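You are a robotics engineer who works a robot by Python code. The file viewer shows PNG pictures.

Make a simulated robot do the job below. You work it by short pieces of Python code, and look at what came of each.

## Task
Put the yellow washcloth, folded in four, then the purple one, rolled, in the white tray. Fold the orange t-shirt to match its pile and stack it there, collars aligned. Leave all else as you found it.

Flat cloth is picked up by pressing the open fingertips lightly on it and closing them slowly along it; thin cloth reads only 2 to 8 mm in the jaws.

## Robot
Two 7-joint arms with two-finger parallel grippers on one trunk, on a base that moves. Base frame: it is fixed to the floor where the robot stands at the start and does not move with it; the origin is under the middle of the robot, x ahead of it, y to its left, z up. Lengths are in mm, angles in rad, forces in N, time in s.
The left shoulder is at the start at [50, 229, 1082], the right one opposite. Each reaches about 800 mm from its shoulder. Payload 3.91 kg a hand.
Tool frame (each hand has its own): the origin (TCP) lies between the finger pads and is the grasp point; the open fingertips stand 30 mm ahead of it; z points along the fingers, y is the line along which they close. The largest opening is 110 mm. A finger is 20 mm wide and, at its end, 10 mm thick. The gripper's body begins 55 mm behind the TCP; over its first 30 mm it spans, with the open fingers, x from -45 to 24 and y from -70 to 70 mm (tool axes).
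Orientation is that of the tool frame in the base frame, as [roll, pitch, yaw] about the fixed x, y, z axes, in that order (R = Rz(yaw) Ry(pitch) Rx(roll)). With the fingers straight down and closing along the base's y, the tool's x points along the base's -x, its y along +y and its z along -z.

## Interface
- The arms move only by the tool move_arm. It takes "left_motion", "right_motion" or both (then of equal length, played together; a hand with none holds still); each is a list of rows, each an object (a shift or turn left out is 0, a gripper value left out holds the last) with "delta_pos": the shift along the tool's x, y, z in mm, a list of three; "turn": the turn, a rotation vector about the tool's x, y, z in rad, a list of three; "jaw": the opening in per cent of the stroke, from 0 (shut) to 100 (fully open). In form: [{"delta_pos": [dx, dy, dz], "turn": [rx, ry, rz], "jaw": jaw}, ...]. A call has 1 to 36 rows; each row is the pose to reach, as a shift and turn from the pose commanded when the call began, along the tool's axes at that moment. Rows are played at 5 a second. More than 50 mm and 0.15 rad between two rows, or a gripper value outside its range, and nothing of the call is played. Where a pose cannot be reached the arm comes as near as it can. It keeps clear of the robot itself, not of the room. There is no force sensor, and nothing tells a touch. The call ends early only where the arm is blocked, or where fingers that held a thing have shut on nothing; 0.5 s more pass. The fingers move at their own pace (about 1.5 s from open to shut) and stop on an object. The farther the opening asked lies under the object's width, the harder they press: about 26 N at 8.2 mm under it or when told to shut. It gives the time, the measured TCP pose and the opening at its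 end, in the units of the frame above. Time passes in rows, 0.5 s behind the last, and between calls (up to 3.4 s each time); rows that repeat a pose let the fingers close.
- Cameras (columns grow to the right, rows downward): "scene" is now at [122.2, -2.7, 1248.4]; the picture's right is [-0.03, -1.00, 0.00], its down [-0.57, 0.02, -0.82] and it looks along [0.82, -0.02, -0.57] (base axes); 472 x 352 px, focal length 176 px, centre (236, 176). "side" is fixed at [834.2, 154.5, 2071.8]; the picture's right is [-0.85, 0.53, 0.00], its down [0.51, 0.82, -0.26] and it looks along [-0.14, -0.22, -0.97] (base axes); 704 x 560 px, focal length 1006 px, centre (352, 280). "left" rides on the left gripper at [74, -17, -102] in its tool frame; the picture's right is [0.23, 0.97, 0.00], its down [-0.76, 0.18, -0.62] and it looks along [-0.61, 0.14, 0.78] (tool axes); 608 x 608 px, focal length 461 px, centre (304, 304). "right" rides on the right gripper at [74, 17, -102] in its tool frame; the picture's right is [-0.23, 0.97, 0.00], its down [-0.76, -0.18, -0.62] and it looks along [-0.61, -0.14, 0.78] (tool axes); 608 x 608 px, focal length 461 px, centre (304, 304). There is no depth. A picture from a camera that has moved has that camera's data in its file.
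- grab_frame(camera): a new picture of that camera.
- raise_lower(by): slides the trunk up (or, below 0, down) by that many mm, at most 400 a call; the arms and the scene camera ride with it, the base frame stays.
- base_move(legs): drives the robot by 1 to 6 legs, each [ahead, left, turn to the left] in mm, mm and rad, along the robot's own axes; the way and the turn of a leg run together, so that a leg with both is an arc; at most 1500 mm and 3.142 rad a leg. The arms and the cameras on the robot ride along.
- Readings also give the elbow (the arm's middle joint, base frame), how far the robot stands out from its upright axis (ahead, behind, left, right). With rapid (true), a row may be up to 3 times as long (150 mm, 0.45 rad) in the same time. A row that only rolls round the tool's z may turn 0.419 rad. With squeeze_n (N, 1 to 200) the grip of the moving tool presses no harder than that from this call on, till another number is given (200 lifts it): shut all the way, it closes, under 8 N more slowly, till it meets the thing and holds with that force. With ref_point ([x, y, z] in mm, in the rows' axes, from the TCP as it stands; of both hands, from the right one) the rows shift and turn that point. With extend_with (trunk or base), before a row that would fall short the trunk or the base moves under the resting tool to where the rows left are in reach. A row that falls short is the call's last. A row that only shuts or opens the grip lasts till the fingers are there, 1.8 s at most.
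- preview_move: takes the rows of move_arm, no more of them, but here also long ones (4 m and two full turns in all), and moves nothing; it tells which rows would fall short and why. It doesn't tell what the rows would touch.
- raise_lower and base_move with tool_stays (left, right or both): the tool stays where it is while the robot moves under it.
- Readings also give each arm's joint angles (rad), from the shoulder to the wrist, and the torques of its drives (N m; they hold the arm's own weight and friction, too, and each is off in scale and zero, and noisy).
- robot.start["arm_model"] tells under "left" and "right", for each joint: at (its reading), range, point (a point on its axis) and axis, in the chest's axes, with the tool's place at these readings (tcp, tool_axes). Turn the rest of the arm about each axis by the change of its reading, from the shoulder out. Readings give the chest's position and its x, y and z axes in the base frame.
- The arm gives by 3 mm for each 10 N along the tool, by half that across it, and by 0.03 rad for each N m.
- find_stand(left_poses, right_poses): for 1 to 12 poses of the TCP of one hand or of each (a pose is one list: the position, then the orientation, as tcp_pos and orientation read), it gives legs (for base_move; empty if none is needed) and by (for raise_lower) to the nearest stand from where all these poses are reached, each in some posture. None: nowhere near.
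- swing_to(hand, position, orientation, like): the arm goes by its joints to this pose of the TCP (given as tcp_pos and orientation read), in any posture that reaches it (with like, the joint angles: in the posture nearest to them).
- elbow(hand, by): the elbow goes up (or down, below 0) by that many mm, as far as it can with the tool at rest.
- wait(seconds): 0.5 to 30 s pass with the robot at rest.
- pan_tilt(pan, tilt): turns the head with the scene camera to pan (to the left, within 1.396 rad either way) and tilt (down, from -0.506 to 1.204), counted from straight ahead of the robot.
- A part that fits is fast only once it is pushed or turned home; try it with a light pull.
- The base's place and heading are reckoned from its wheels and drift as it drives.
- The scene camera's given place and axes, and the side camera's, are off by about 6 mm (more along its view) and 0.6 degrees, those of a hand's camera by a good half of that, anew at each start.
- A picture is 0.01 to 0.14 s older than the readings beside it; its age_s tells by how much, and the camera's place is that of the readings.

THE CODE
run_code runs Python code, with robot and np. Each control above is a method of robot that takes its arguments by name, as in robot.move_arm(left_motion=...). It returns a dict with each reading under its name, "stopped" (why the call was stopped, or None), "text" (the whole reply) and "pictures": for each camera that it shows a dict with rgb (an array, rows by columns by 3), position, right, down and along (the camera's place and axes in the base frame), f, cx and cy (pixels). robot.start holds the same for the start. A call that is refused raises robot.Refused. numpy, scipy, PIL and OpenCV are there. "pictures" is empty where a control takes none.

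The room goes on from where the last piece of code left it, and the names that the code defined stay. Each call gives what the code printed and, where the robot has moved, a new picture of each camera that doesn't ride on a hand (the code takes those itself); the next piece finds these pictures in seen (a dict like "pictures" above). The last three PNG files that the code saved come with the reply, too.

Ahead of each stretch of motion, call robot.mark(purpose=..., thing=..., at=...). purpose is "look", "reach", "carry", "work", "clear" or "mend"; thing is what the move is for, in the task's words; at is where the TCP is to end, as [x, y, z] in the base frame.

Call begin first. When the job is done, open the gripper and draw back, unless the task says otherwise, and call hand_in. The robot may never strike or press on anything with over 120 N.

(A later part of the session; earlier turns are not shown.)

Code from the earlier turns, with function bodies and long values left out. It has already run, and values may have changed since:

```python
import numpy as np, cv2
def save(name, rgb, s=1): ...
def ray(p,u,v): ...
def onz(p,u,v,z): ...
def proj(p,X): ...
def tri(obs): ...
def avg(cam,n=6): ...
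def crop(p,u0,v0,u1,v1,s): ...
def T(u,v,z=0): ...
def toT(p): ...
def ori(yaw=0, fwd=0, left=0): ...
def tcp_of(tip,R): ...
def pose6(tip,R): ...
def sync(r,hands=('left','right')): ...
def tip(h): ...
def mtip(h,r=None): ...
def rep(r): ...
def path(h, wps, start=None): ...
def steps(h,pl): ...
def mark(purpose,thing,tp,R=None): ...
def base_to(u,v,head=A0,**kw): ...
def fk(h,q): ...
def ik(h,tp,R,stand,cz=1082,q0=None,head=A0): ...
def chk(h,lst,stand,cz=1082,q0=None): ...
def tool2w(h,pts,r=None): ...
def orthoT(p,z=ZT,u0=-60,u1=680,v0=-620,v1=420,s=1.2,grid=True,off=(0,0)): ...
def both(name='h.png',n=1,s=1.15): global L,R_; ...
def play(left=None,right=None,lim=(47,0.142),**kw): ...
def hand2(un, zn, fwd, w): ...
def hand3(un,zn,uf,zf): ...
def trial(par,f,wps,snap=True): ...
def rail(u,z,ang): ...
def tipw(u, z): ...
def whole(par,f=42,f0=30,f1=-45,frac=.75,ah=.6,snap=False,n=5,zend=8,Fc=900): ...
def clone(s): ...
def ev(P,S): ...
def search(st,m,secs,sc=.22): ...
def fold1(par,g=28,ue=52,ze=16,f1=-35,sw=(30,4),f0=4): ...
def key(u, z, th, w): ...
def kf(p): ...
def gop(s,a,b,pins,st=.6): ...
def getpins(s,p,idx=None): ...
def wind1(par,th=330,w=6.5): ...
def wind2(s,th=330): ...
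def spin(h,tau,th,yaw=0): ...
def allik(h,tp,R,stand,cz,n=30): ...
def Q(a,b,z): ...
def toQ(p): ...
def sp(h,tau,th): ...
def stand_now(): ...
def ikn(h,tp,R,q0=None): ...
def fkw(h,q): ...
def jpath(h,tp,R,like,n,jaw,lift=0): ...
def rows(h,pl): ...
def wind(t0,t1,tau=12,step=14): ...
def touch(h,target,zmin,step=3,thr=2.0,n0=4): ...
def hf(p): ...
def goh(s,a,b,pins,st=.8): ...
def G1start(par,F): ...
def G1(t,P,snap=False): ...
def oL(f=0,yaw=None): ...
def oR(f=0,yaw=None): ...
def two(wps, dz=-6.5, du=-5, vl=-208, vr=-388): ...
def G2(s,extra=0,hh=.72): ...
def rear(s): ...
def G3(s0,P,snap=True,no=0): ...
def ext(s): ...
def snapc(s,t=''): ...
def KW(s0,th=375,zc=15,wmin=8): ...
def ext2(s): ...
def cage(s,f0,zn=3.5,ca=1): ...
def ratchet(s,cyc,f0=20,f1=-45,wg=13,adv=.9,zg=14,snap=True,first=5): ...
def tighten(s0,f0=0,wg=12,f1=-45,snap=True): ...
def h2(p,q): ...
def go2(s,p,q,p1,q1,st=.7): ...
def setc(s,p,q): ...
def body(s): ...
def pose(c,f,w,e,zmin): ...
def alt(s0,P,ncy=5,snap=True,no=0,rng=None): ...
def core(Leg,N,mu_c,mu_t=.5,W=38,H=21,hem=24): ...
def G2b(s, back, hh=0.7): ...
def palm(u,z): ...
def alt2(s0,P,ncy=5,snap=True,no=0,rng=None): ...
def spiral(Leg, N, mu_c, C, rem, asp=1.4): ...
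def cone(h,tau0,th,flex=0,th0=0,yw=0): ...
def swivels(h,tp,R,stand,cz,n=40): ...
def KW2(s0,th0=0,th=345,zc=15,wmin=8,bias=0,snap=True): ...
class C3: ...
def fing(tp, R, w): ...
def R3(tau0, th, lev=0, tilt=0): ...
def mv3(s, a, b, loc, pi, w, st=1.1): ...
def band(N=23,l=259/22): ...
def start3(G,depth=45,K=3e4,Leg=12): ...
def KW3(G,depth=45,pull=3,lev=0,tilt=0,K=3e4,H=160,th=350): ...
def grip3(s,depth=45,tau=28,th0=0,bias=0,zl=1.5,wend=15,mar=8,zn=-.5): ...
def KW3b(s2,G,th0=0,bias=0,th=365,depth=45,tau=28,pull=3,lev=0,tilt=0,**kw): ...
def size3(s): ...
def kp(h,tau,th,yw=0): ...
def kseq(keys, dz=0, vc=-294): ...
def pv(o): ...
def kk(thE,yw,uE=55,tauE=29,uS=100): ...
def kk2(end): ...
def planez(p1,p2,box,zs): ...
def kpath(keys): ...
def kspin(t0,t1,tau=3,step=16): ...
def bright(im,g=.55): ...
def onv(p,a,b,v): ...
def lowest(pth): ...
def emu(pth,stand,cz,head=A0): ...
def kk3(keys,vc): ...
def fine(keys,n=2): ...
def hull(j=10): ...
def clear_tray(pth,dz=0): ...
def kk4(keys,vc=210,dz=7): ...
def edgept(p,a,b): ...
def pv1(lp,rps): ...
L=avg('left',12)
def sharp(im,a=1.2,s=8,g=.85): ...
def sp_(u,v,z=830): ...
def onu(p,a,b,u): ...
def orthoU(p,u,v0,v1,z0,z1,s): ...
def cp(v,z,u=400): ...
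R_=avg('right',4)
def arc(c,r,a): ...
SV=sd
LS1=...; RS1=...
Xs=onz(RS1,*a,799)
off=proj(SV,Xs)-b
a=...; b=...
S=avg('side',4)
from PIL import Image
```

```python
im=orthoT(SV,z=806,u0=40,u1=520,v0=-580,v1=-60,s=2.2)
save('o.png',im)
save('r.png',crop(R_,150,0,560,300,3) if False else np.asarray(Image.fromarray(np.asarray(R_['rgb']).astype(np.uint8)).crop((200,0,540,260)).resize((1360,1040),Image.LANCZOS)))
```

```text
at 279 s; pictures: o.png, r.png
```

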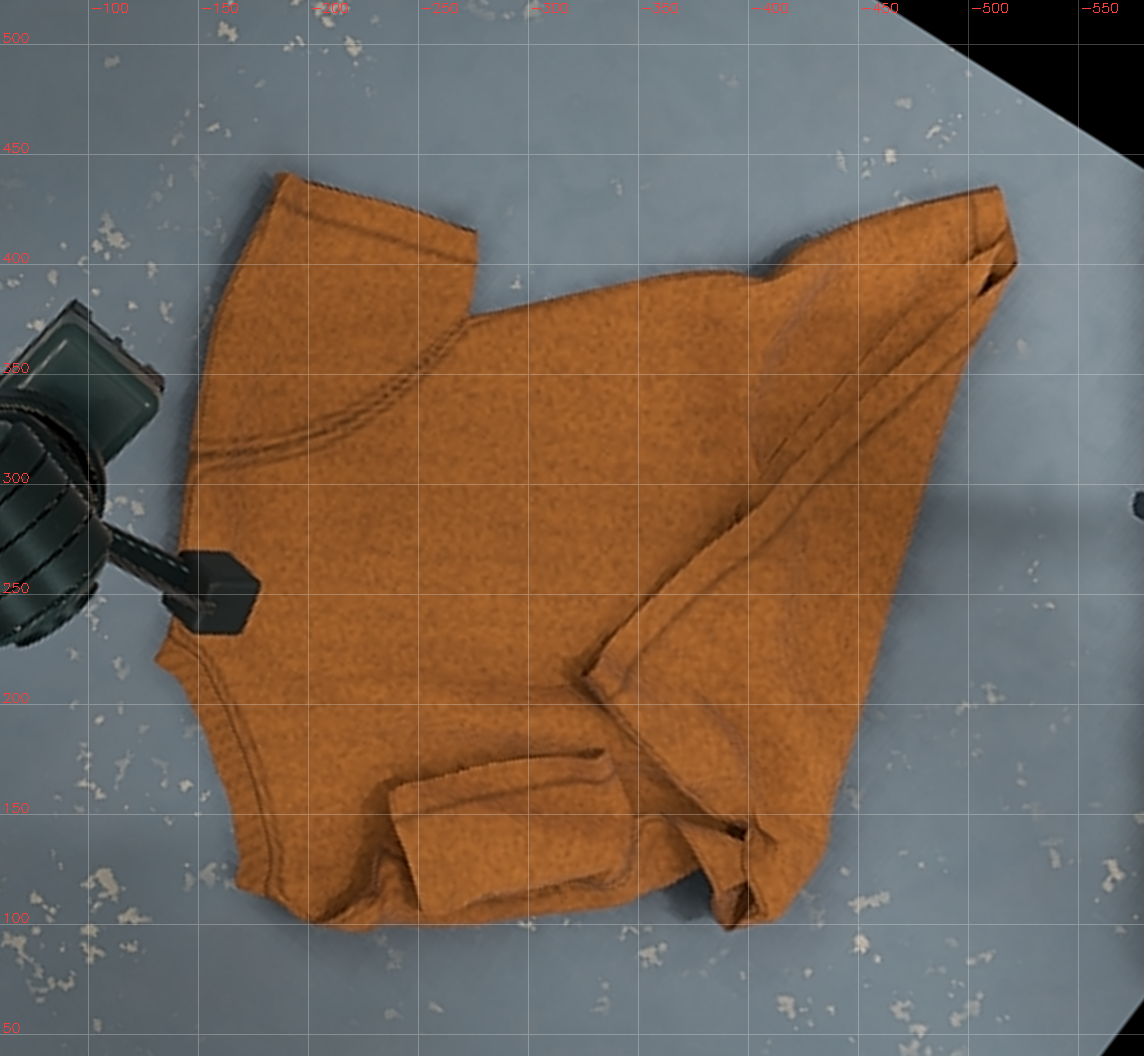

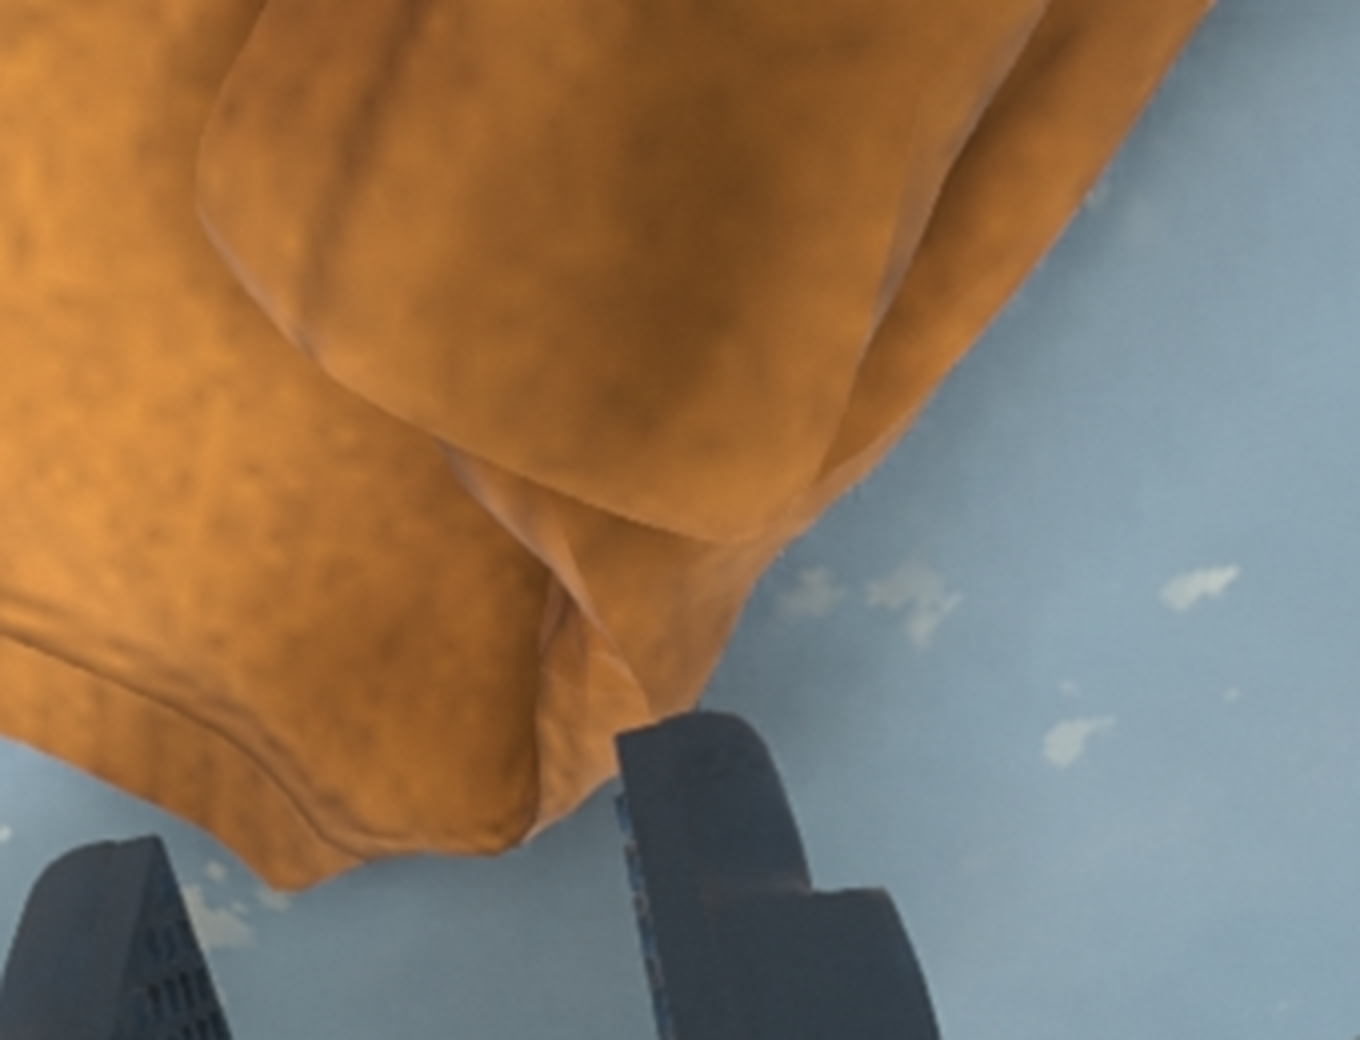

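```python
RH=ori(178,0,0)
p=path('right',[(7,T(221,-345,862),RH,32)])
r=play(right=p,preview=True)
if 'every row' in r['text']:
    mark('reach',"orange t-shirt, near hem corner",T(221,-345,806),RH)
    r=play(right=p)
    both(n=3)
```

```text
{'right': (np.float64(22.0), 0.099)} 7
every row is in reach
t 281.0 stopped None base [325.6, -252.7, 0.097] chest z 1162.1
  left tip(T) [ 307.91 -137.87  865.58] err [-0.1   0.12  0.58] open 33.2 q [1.546, 0.531, -1.78, 1.639, 1.569, -1.288, 0.932] tq [14.85, 0.3, 5.36, -0.46, 0.08, -0.06, -0.11]
  right tip(T) [ 220.19 -344.96  862.6 ] err [-0.81 -0.04  0.6 ] open 33.0 q [1.857, 0.492, -2.173, 1.988, 1.63, -1.054, -1.705] tq [12.94, -0.28, 5.29, -0.39, -0.07, 0.05, 0.01]
at 281 s; pictures: scene, side, h.png
```

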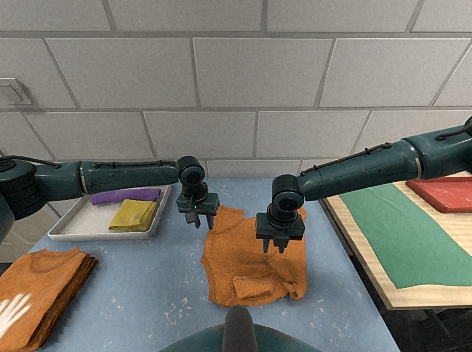

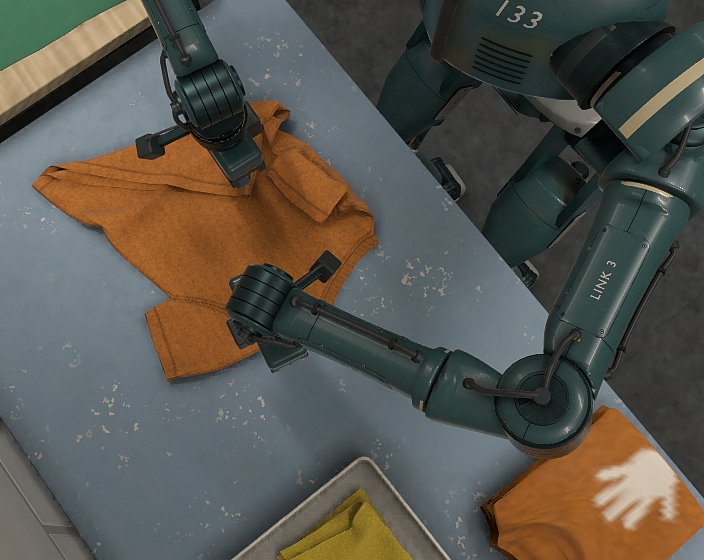

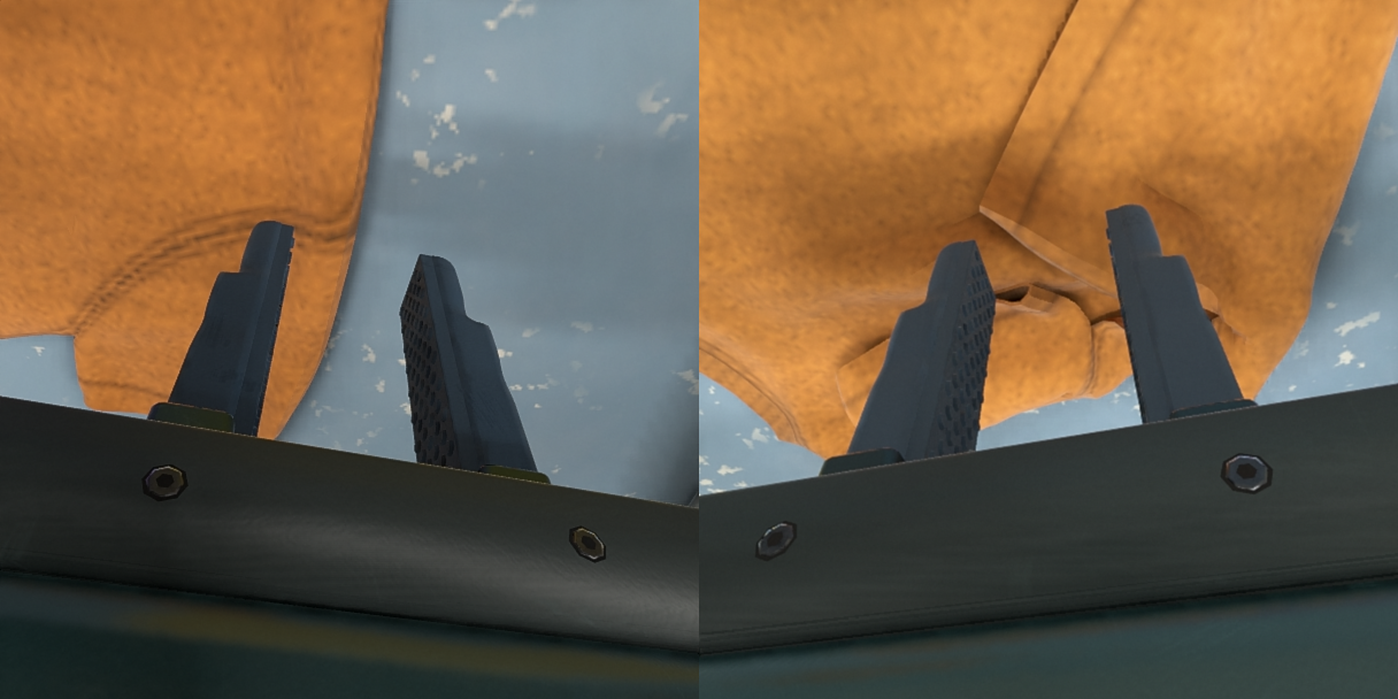

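```python
Rh1=R_
im=np.asarray(Image.fromarray(np.asarray(R_['rgb']).astype(np.uint8)).crop((180,60,500,340)).resize((1280,1120),Image.LANCZOS))
save('r.png',im)
c=((981-699)/1.15,208/1.15)
for z in (803,808,813,818,823): print(z,toT(onz(R_,*c,z)))
Sx=seen['side']
save('s.png',np.asarray(Image.fromarray(np.asarray(S['rgb']).astype(np.uint8)).crop((20,90,400,260)).resize((1520,680),Image.LANCZOS)))
print(toT(tri([(R_,*c),(S,499/2,393/2)])[0]) if isinstance(tri([(R_,*c),(S,499/2,393/2)]),tuple) else toT(tri([(R_,*c),(S,499/2,393/2)])))
```

```text
803 [ 219.36 -317.58  803.  ]
808 [ 221.29 -318.79  808.  ]
813 [ 223.22 -320.01  813.  ]
818 [ 225.16 -321.22  818.  ]
823 [ 227.09 -322.43  823.  ]
[ 217.85 -320.84  810.48]
at 281 s; pictures: r.png, s.png
```

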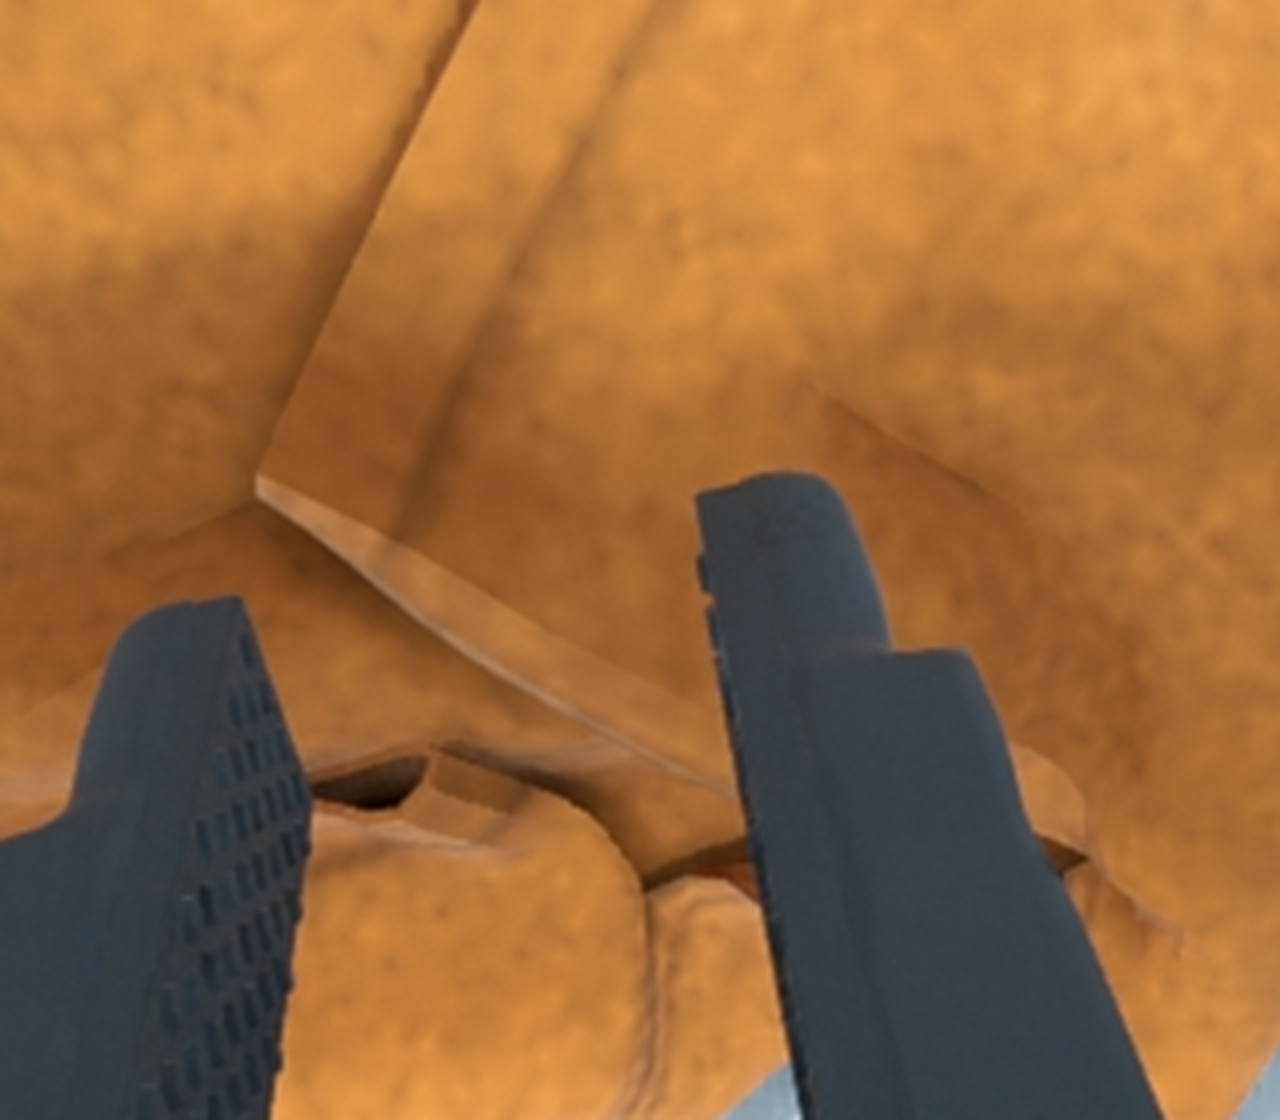

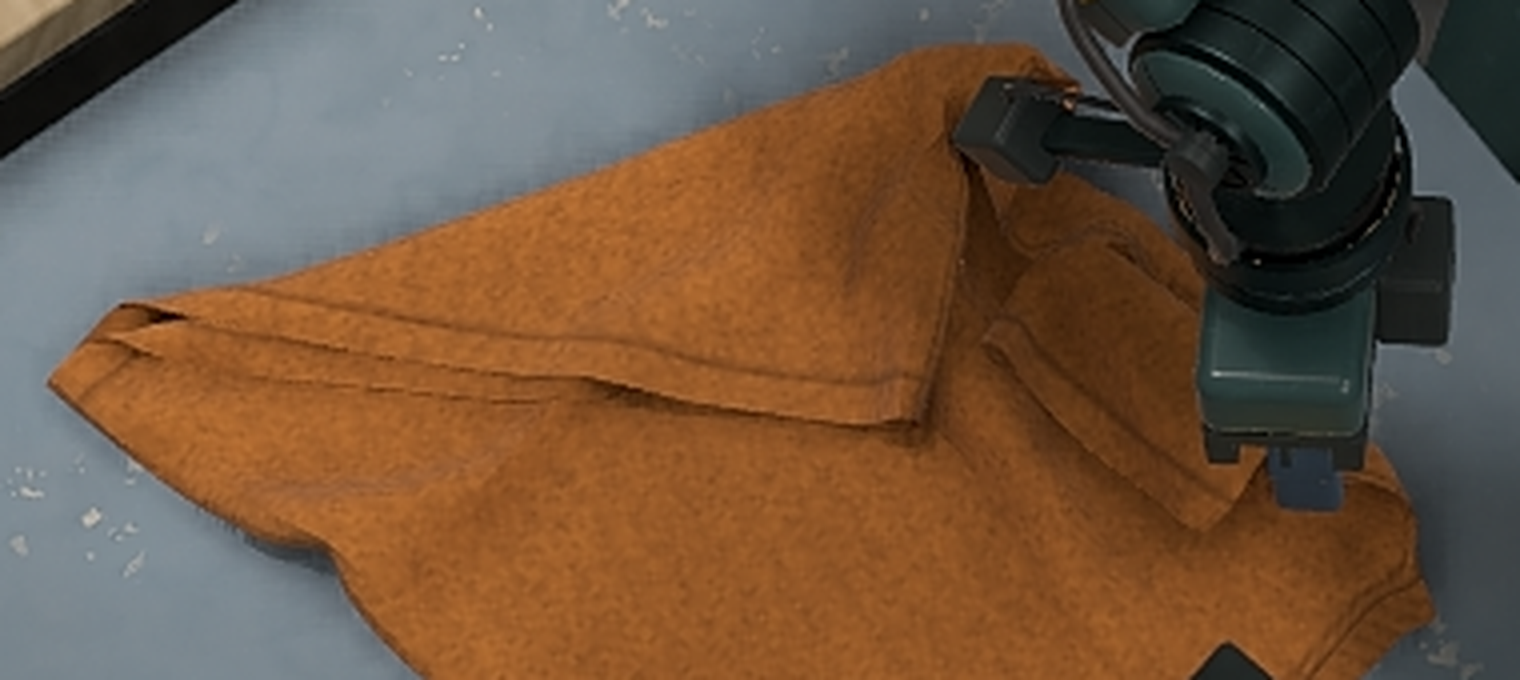

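```python
r=play(right=path('right',[(5,T(225,-347,805),RH,32)]))
both(n=2)
```

```text
t 283.0 stopped None base [325.6, -252.7, 0.097] chest z 1159.3
  left tip(T) [ 308.   -138.02  865.67] err [ 0.01 -0.02  0.67] open 33.2 q [1.552, 0.532, -1.777, 1.642, 1.573, -1.293, 0.932] tq [14.84, 0.67, 5.36, -0.42, 0.05, -0.03, -0.11]
  right tip(T) [ 224.53 -347.2   806.  ] err [-0.45 -0.25  1.  ] open 32.0 q [1.709, 0.476, -2.185, 1.911, 1.501, -1.016, -1.689] tq [12.14, -0.6, 5.3, -0.14, -0.08, 0.19, 0.02]
at 283 s; pictures: scene, side, h.png
```

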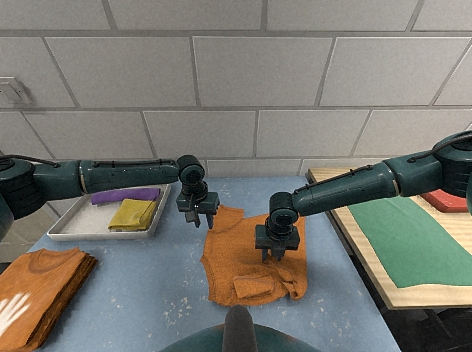

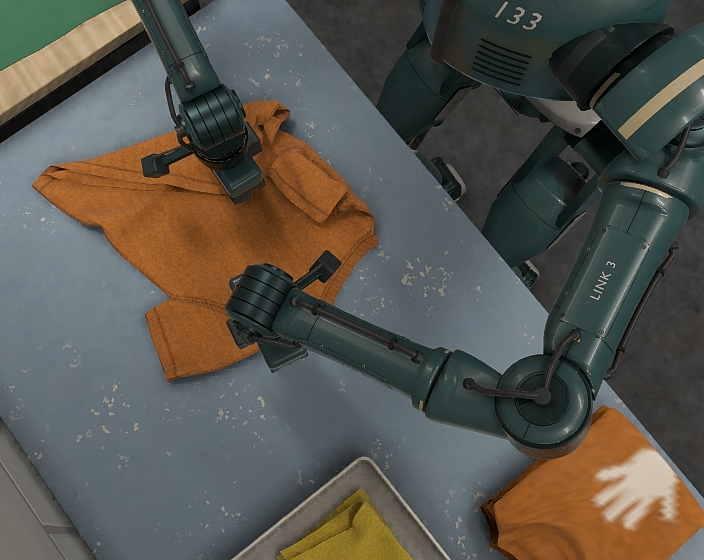

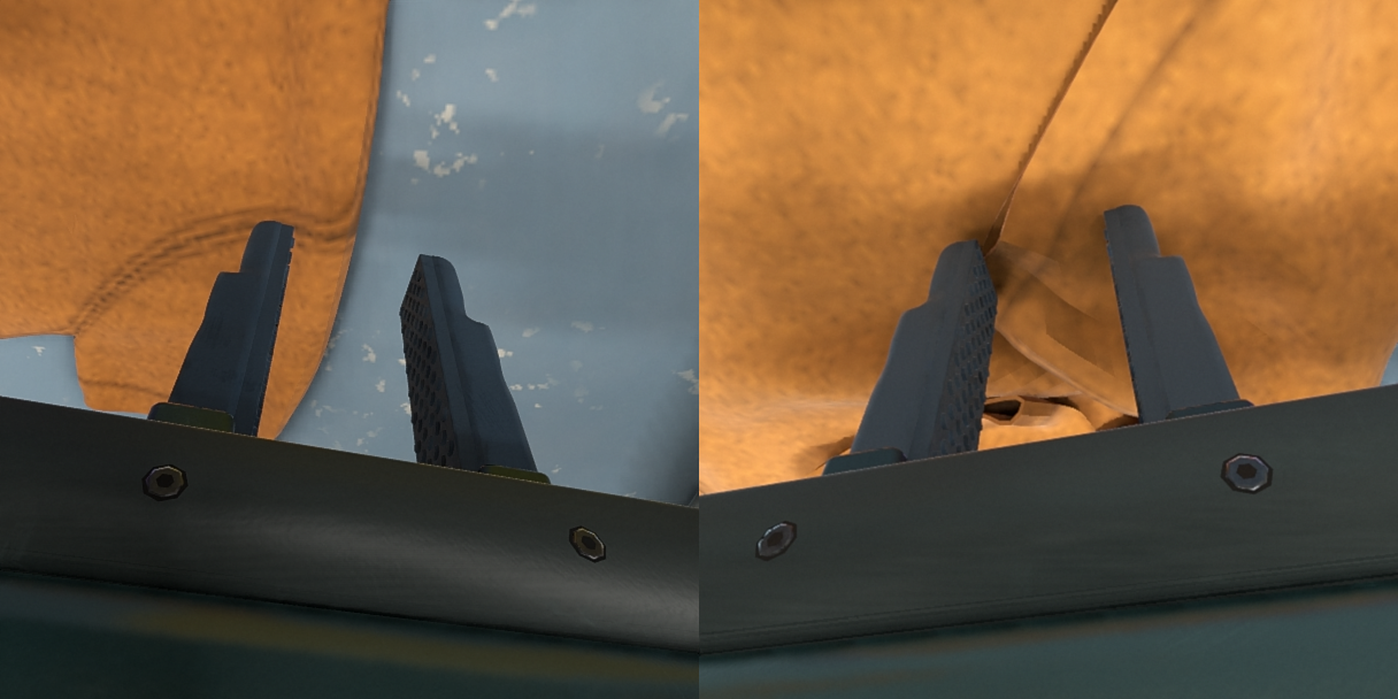

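```python
r=play(right=path('right',[(1,T(225,-347,803.5),RH,32),(7,T(225,-347,803.5),RH,0),(2,None,None,0)]))
both(n=2)
save('r.png',bright(np.asarray(Image.fromarray(np.asarray(R_['rgb']).astype(np.uint8)).crop((150,60,500,380)).resize((1050,960),Image.LANCZOS)),0.8))
```

```text
t 291.0 stopped None base [325.6, -252.7, 0.097] chest z 1159.3
  left tip(T) [ 307.97 -138.02  865.57] err [-0.02 -0.02  0.57] open 33.2 q [1.552, 0.532, -1.777, 1.642, 1.573, -1.293, 0.932] tq [14.75, 0.37, 5.32, -0.55, 0.02, -0.03, -0.08]
  right tip(T) [ 224.49 -347.1   804.3 ] err [-0.49 -0.15  0.8 ] open 3.9 q [1.703, 0.478, -2.185, 1.911, 1.497, -1.011, -1.689] tq [12.49, -0.2, 5.17, -0.01, -0.02, 0.09, -0.03]
at 291 s; pictures: scene, side, h.png, r.png
```

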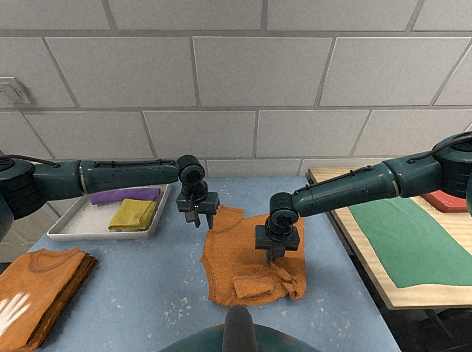

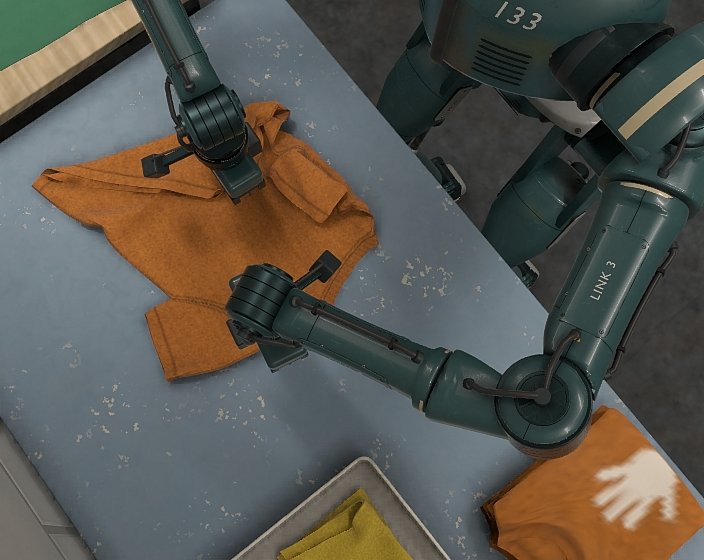

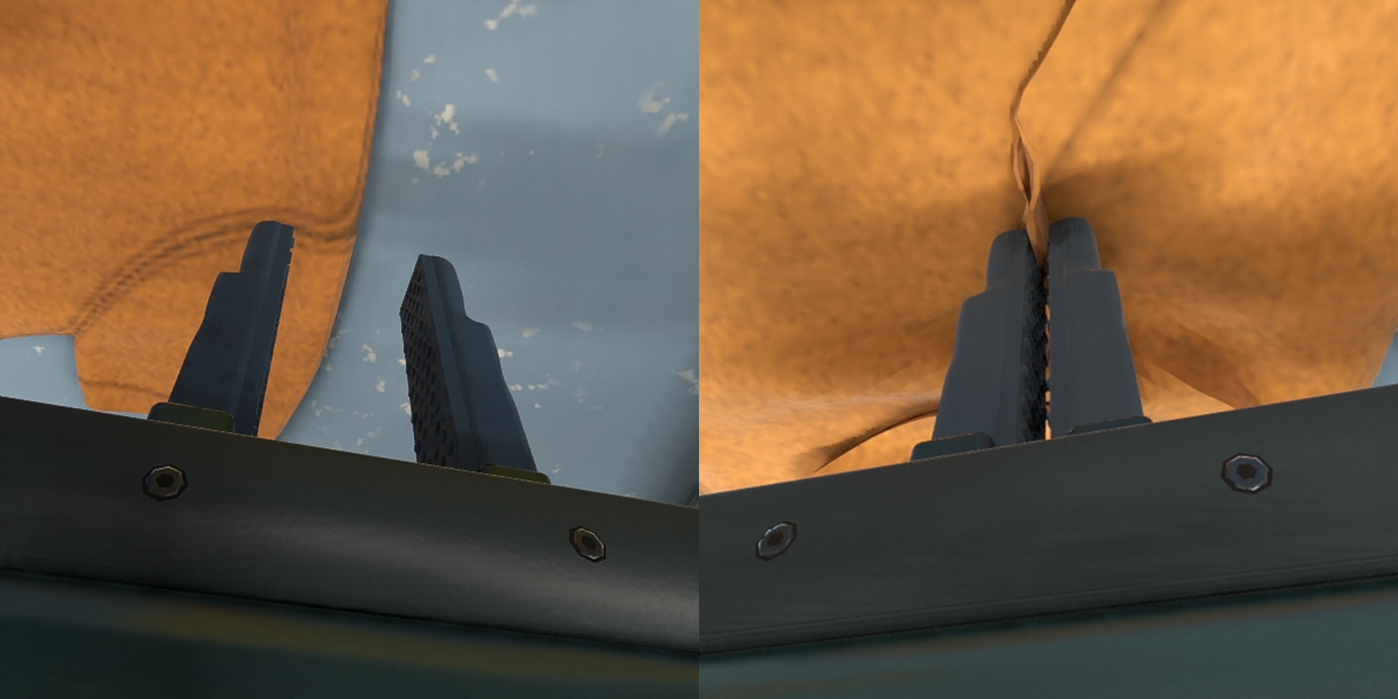

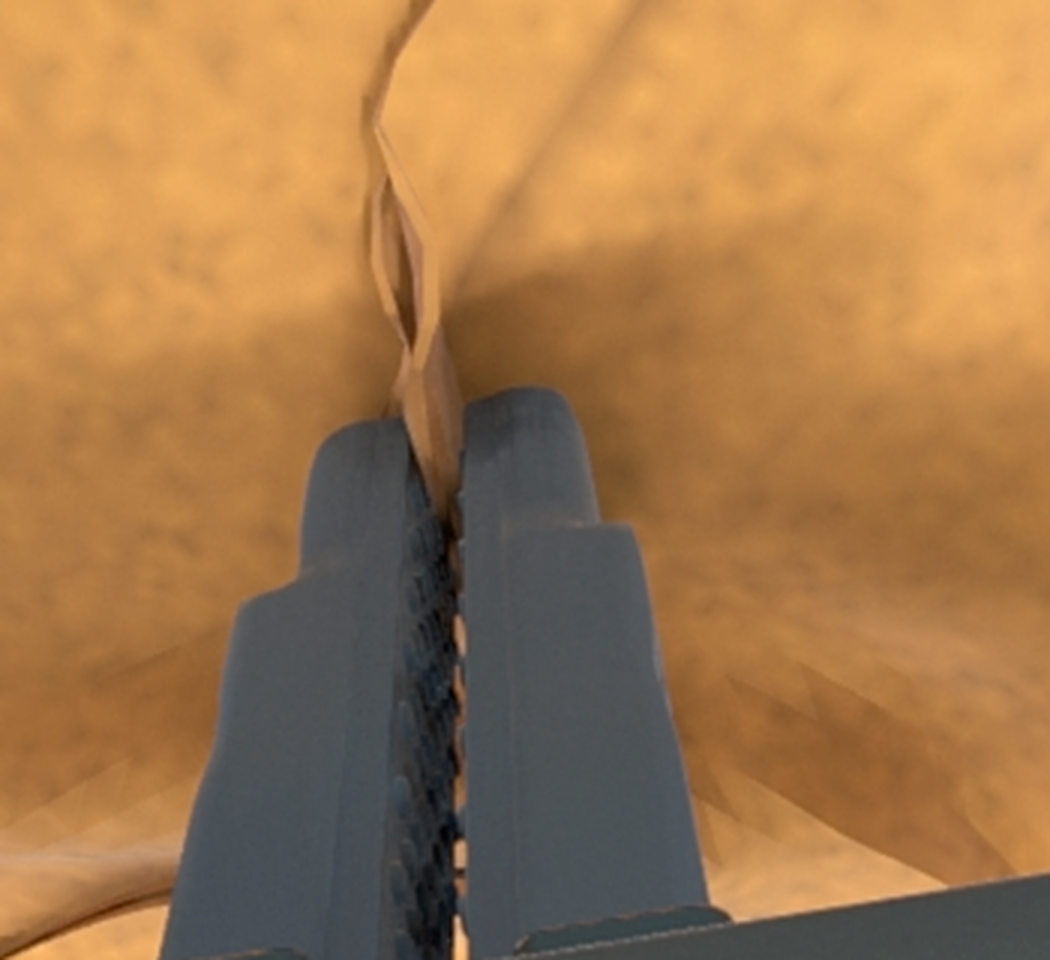

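```python
pr=path('right',[(2,T(216,-368,848),ori(175),0),(3,T(192,-445,893),ori(165),0),(3,T(166,-518,870),ori(155),0),(3,T(154,-552,836),ori(148),0)])
RLc=ori(-33,0,0)
pl=path('left',[(3,T(285,-150,880),ori(-14,0,-3),32),(8,T(166,-240,878),RLc,30)])
r=play(left=pl,right=pr,preview=True)
if 'every row' in r['text']:
    mark('work',"orange t-shirt, near hem corner",T(154,-552,836),ori(148))
    r=play(left=pl,right=pr)
    both(n=3)
    S=avg('side',4);save('o.png',orthoT(S,z=806,u0=0,u1=520,v0=-620,v1=-60,s=2.0))
```

```text
{'left': (np.float64(25.3), 0.042), 'right': (np.float64(34.4), 0.058)} 11
every row is in reach
t 293.7 stopped None base [325.6, -252.7, 0.097] chest z 1159.8
  left tip(T) [ 165.73 -240.46  878.5 ] err [-0.22 -0.48  0.5 ] open 30.2 q [1.588, 0.262, -1.791, 1.977, 1.497, -1.363, 1.148] tq [12.07, 0.83, 5.13, -0.5, 0.03, 0.01, -0.16]
  right tip(T) [ 153.9 -552.   836.8] err [-0.1  -0.01  0.8 ] open 3.9 q [1.754, 1.346, -2.168, 2.243, 1.333, -1.22, -1.658] tq [7.16, -1.8, 5.0, 0.91, -0.02, -0.05, 0.03]
at 294 s; pictures: scene, side, h.png, o.png
```

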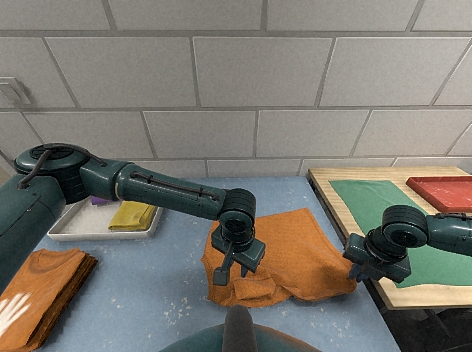

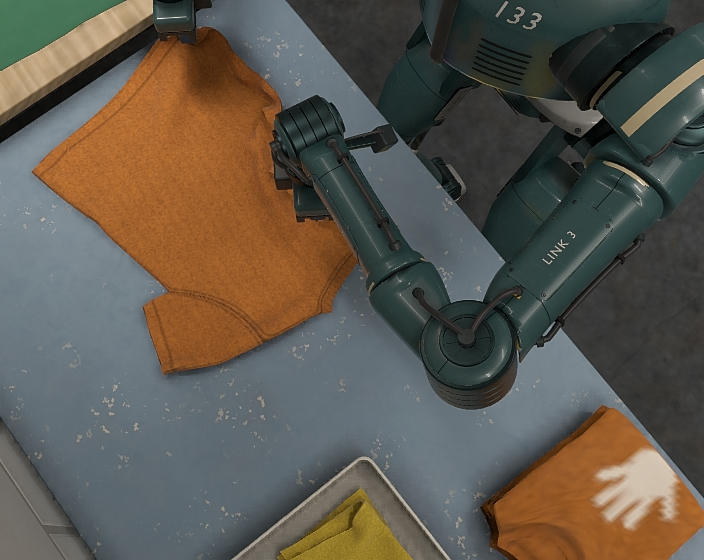

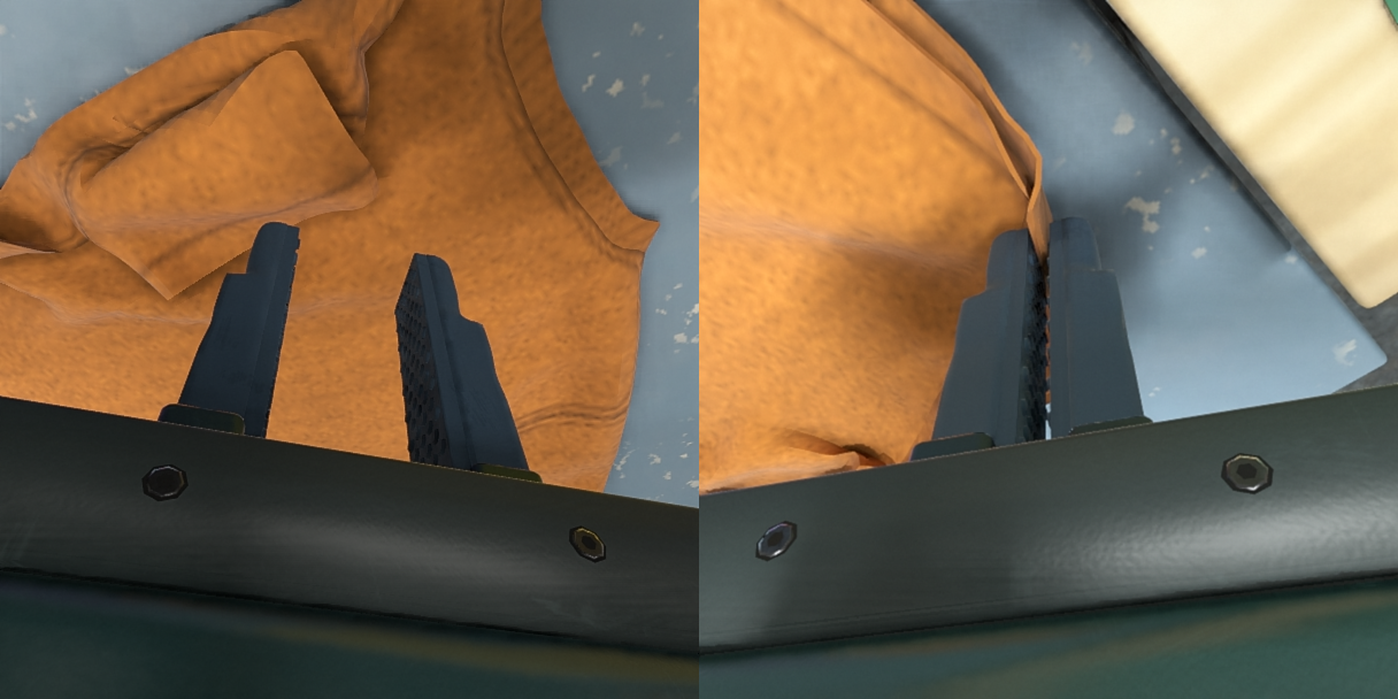

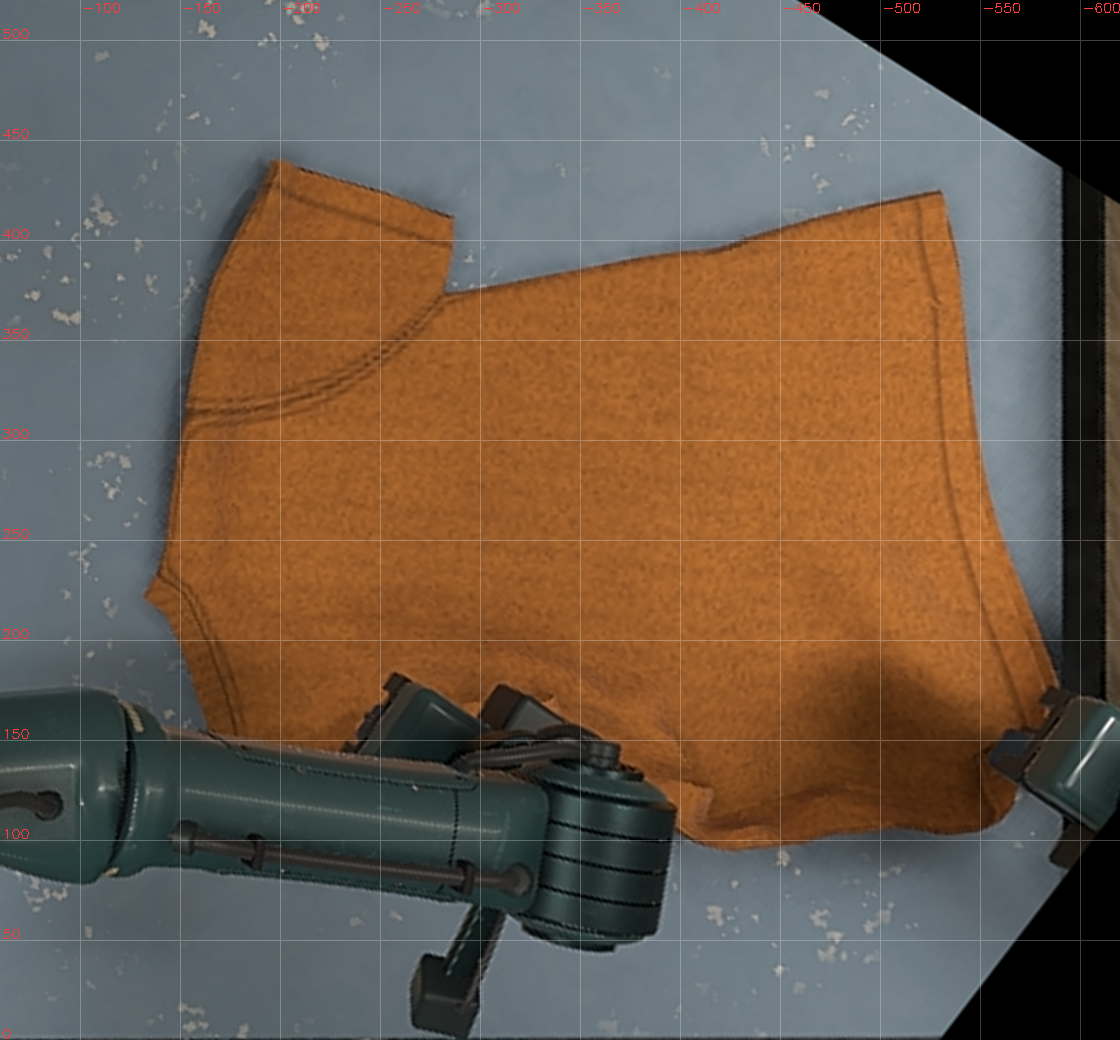

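```python
Lc1=L
save('l.png',np.asarray(Image.fromarray(np.asarray(L['rgb']).astype(np.uint8)).crop((0,0,400,300)).resize((1400,1050),Image.LANCZOS)))
for nm,c in (('top',(377,178)),('tip',(372,205)),('low',(169,298)),('fold',(292,52))):
    print(nm,[np.round(toT(onz(L,c[0]/1.15,c[1]/1.15,z)),0) for z in (812,820,828)])
save('o.png',orthoT(L,z=822,u0=70,u1=230,v0=-360,v1=-160,s=5))
```

```text
top [array([ 169., -230.,  812.]), array([ 166., -229.,  820.]), array([ 163., -229.,  828.])]
tip [array([ 178., -235.,  812.]), array([ 175., -234.,  820.]), array([ 171., -233.,  828.])]
low [array([ 189., -334.,  812.]), array([ 185., -329.,  820.]), array([ 181., -324.,  828.])]
fold [array([ 119., -243.,  812.]), array([ 118., -242.,  820.]), array([ 117., -241.,  828.])]
at 294 s; pictures: l.png, o.png
```

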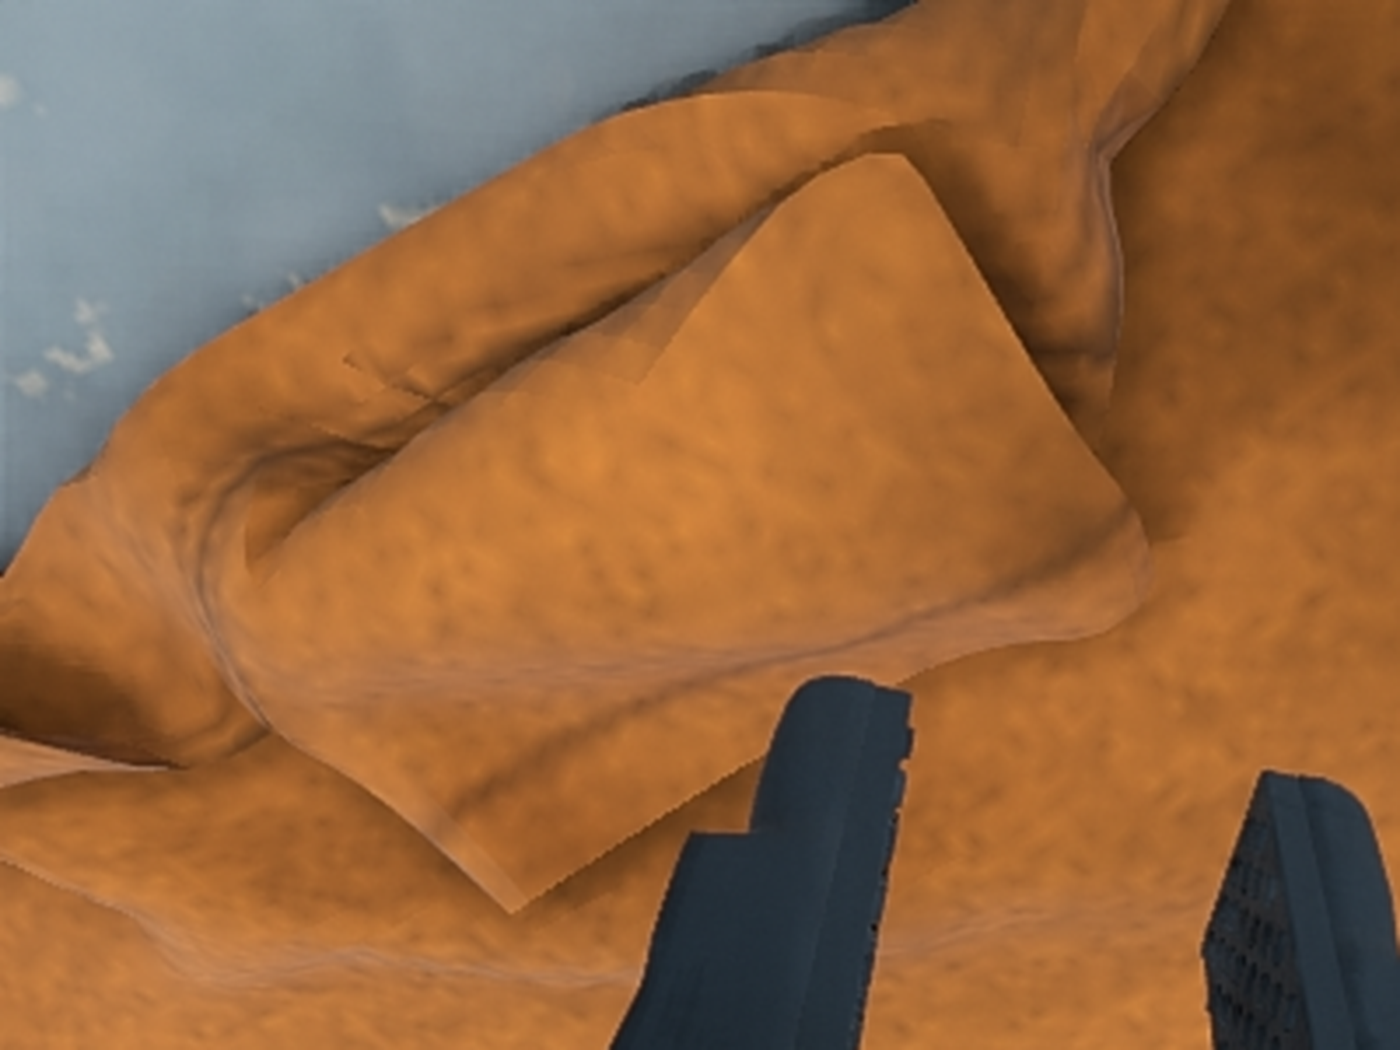

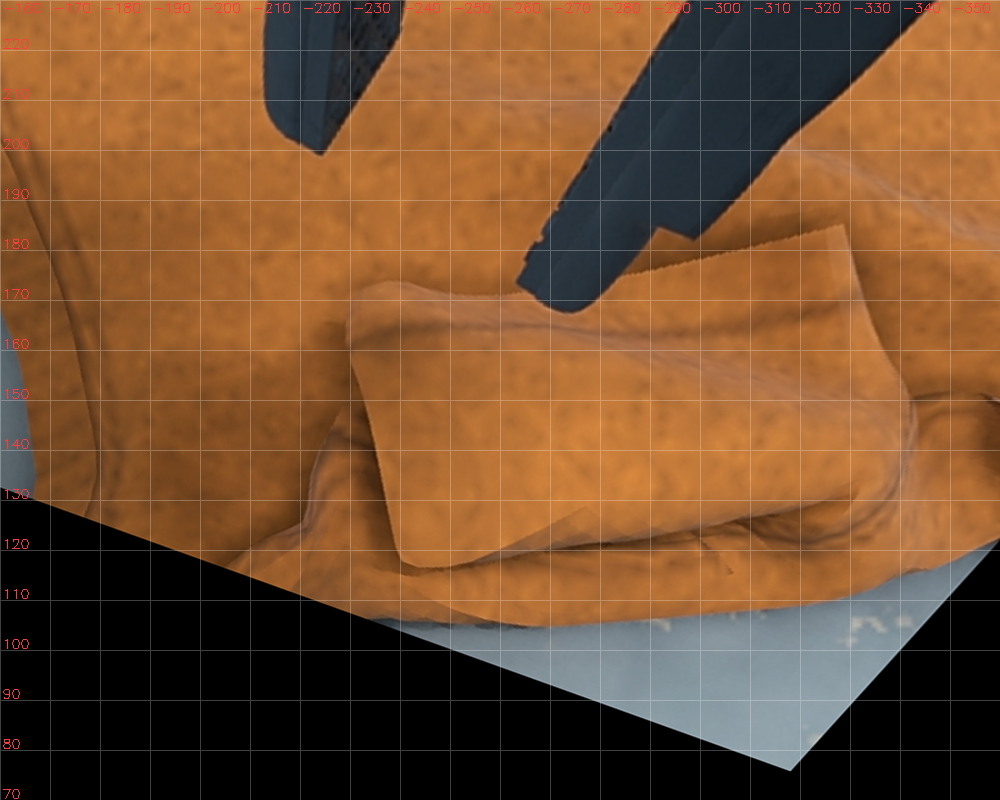

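```python
RLc=ori(-4,0,0)
mark('reach',"orange t-shirt, near cuff",T(169,-241,811),RLc)
r=play(left=path('left',[(3,T(169,-241,842),ori(-10),30),(3,T(169,-241,811),RLc,30)]))
both(n=2)
```

```text
t 295.4 stopped None base [325.6, -252.7, 0.097] chest z 1158.8
  left tip(T) [ 169.31 -241.    812.  ] err [0.31 0.03 1.  ] open 30.2 q [1.459, 0.237, -1.88, 1.892, 1.356, -1.29, 1.635] tq [12.66, 0.37, 4.82, 0.47, 0.02, -0.07, -0.05]
  right tip(T) [ 153.98 -552.21  836.7 ] err [ 0.   -0.21  0.7 ] open 3.9 q [1.756, 1.346, -2.168, 2.244, 1.335, -1.223, -1.66] tq [6.91, -1.4, 4.93, 0.9, 0.02, 0.03, -0.02]
at 295 s; pictures: scene, side, h.png
```

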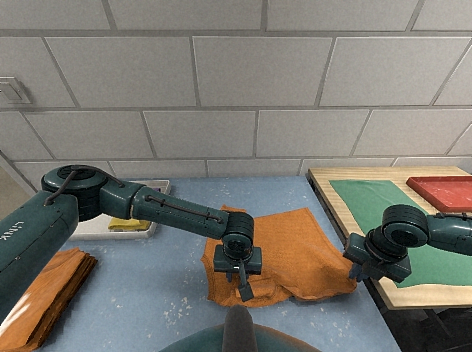

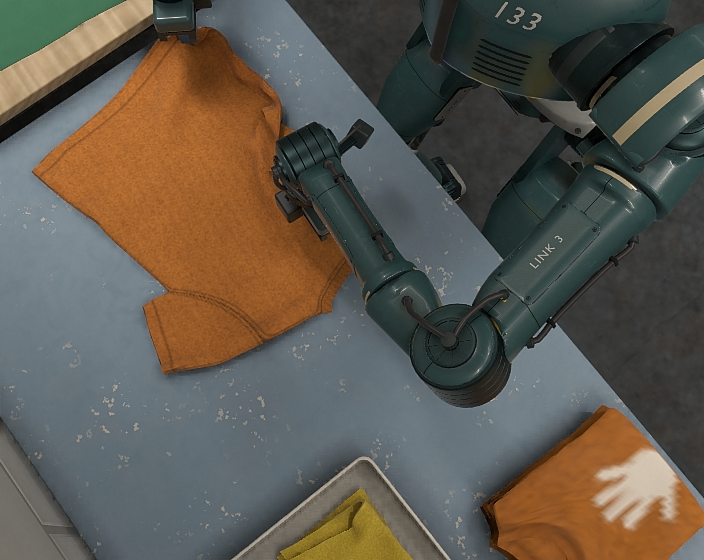

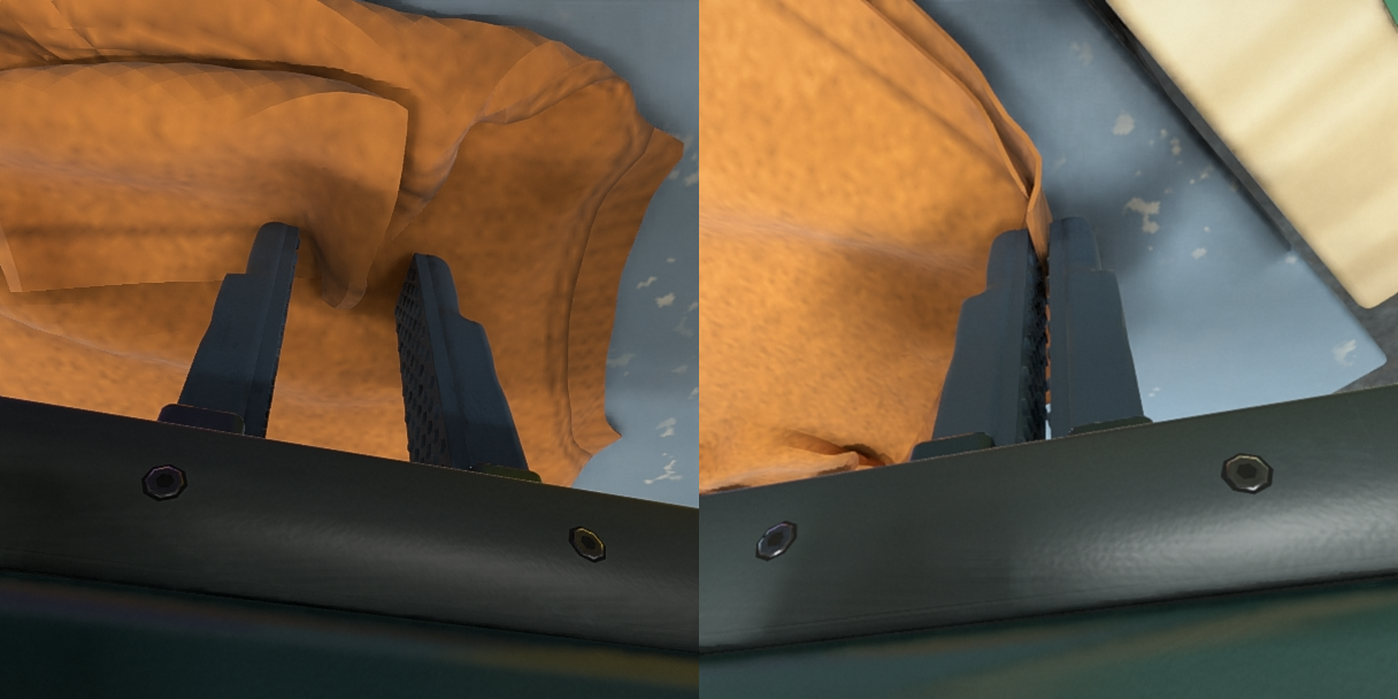

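```python
r=play(left=path('left',[(1,T(169,-241,809.5),RLc,28),(6,T(169,-245,809.5),RLc,0),(2,None,None,0)]))
both(n=2)
```

```text
t 302.4 stopped None base [325.6, -252.7, 0.097] chest z 1158.8
  left tip(T) [ 169.06 -245.19  810.1 ] err [ 0.08 -0.19  0.6 ] open 4.1 q [1.454, 0.225, -1.878, 1.88, 1.356, -1.29, 1.637] tq [12.39, -0.14, 4.65, 0.41, 0.0, -0.05, -0.12]
  right tip(T) [ 153.98 -552.21  836.7 ] err [ 0.   -0.21  0.7 ] open 3.9 q [1.756, 1.346, -2.168, 2.244, 1.335, -1.223, -1.66] tq [6.95, -1.61, 4.95, 0.82, -0.03, 0.05, -0.01]
at 302 s; pictures: scene, side, h.png
```

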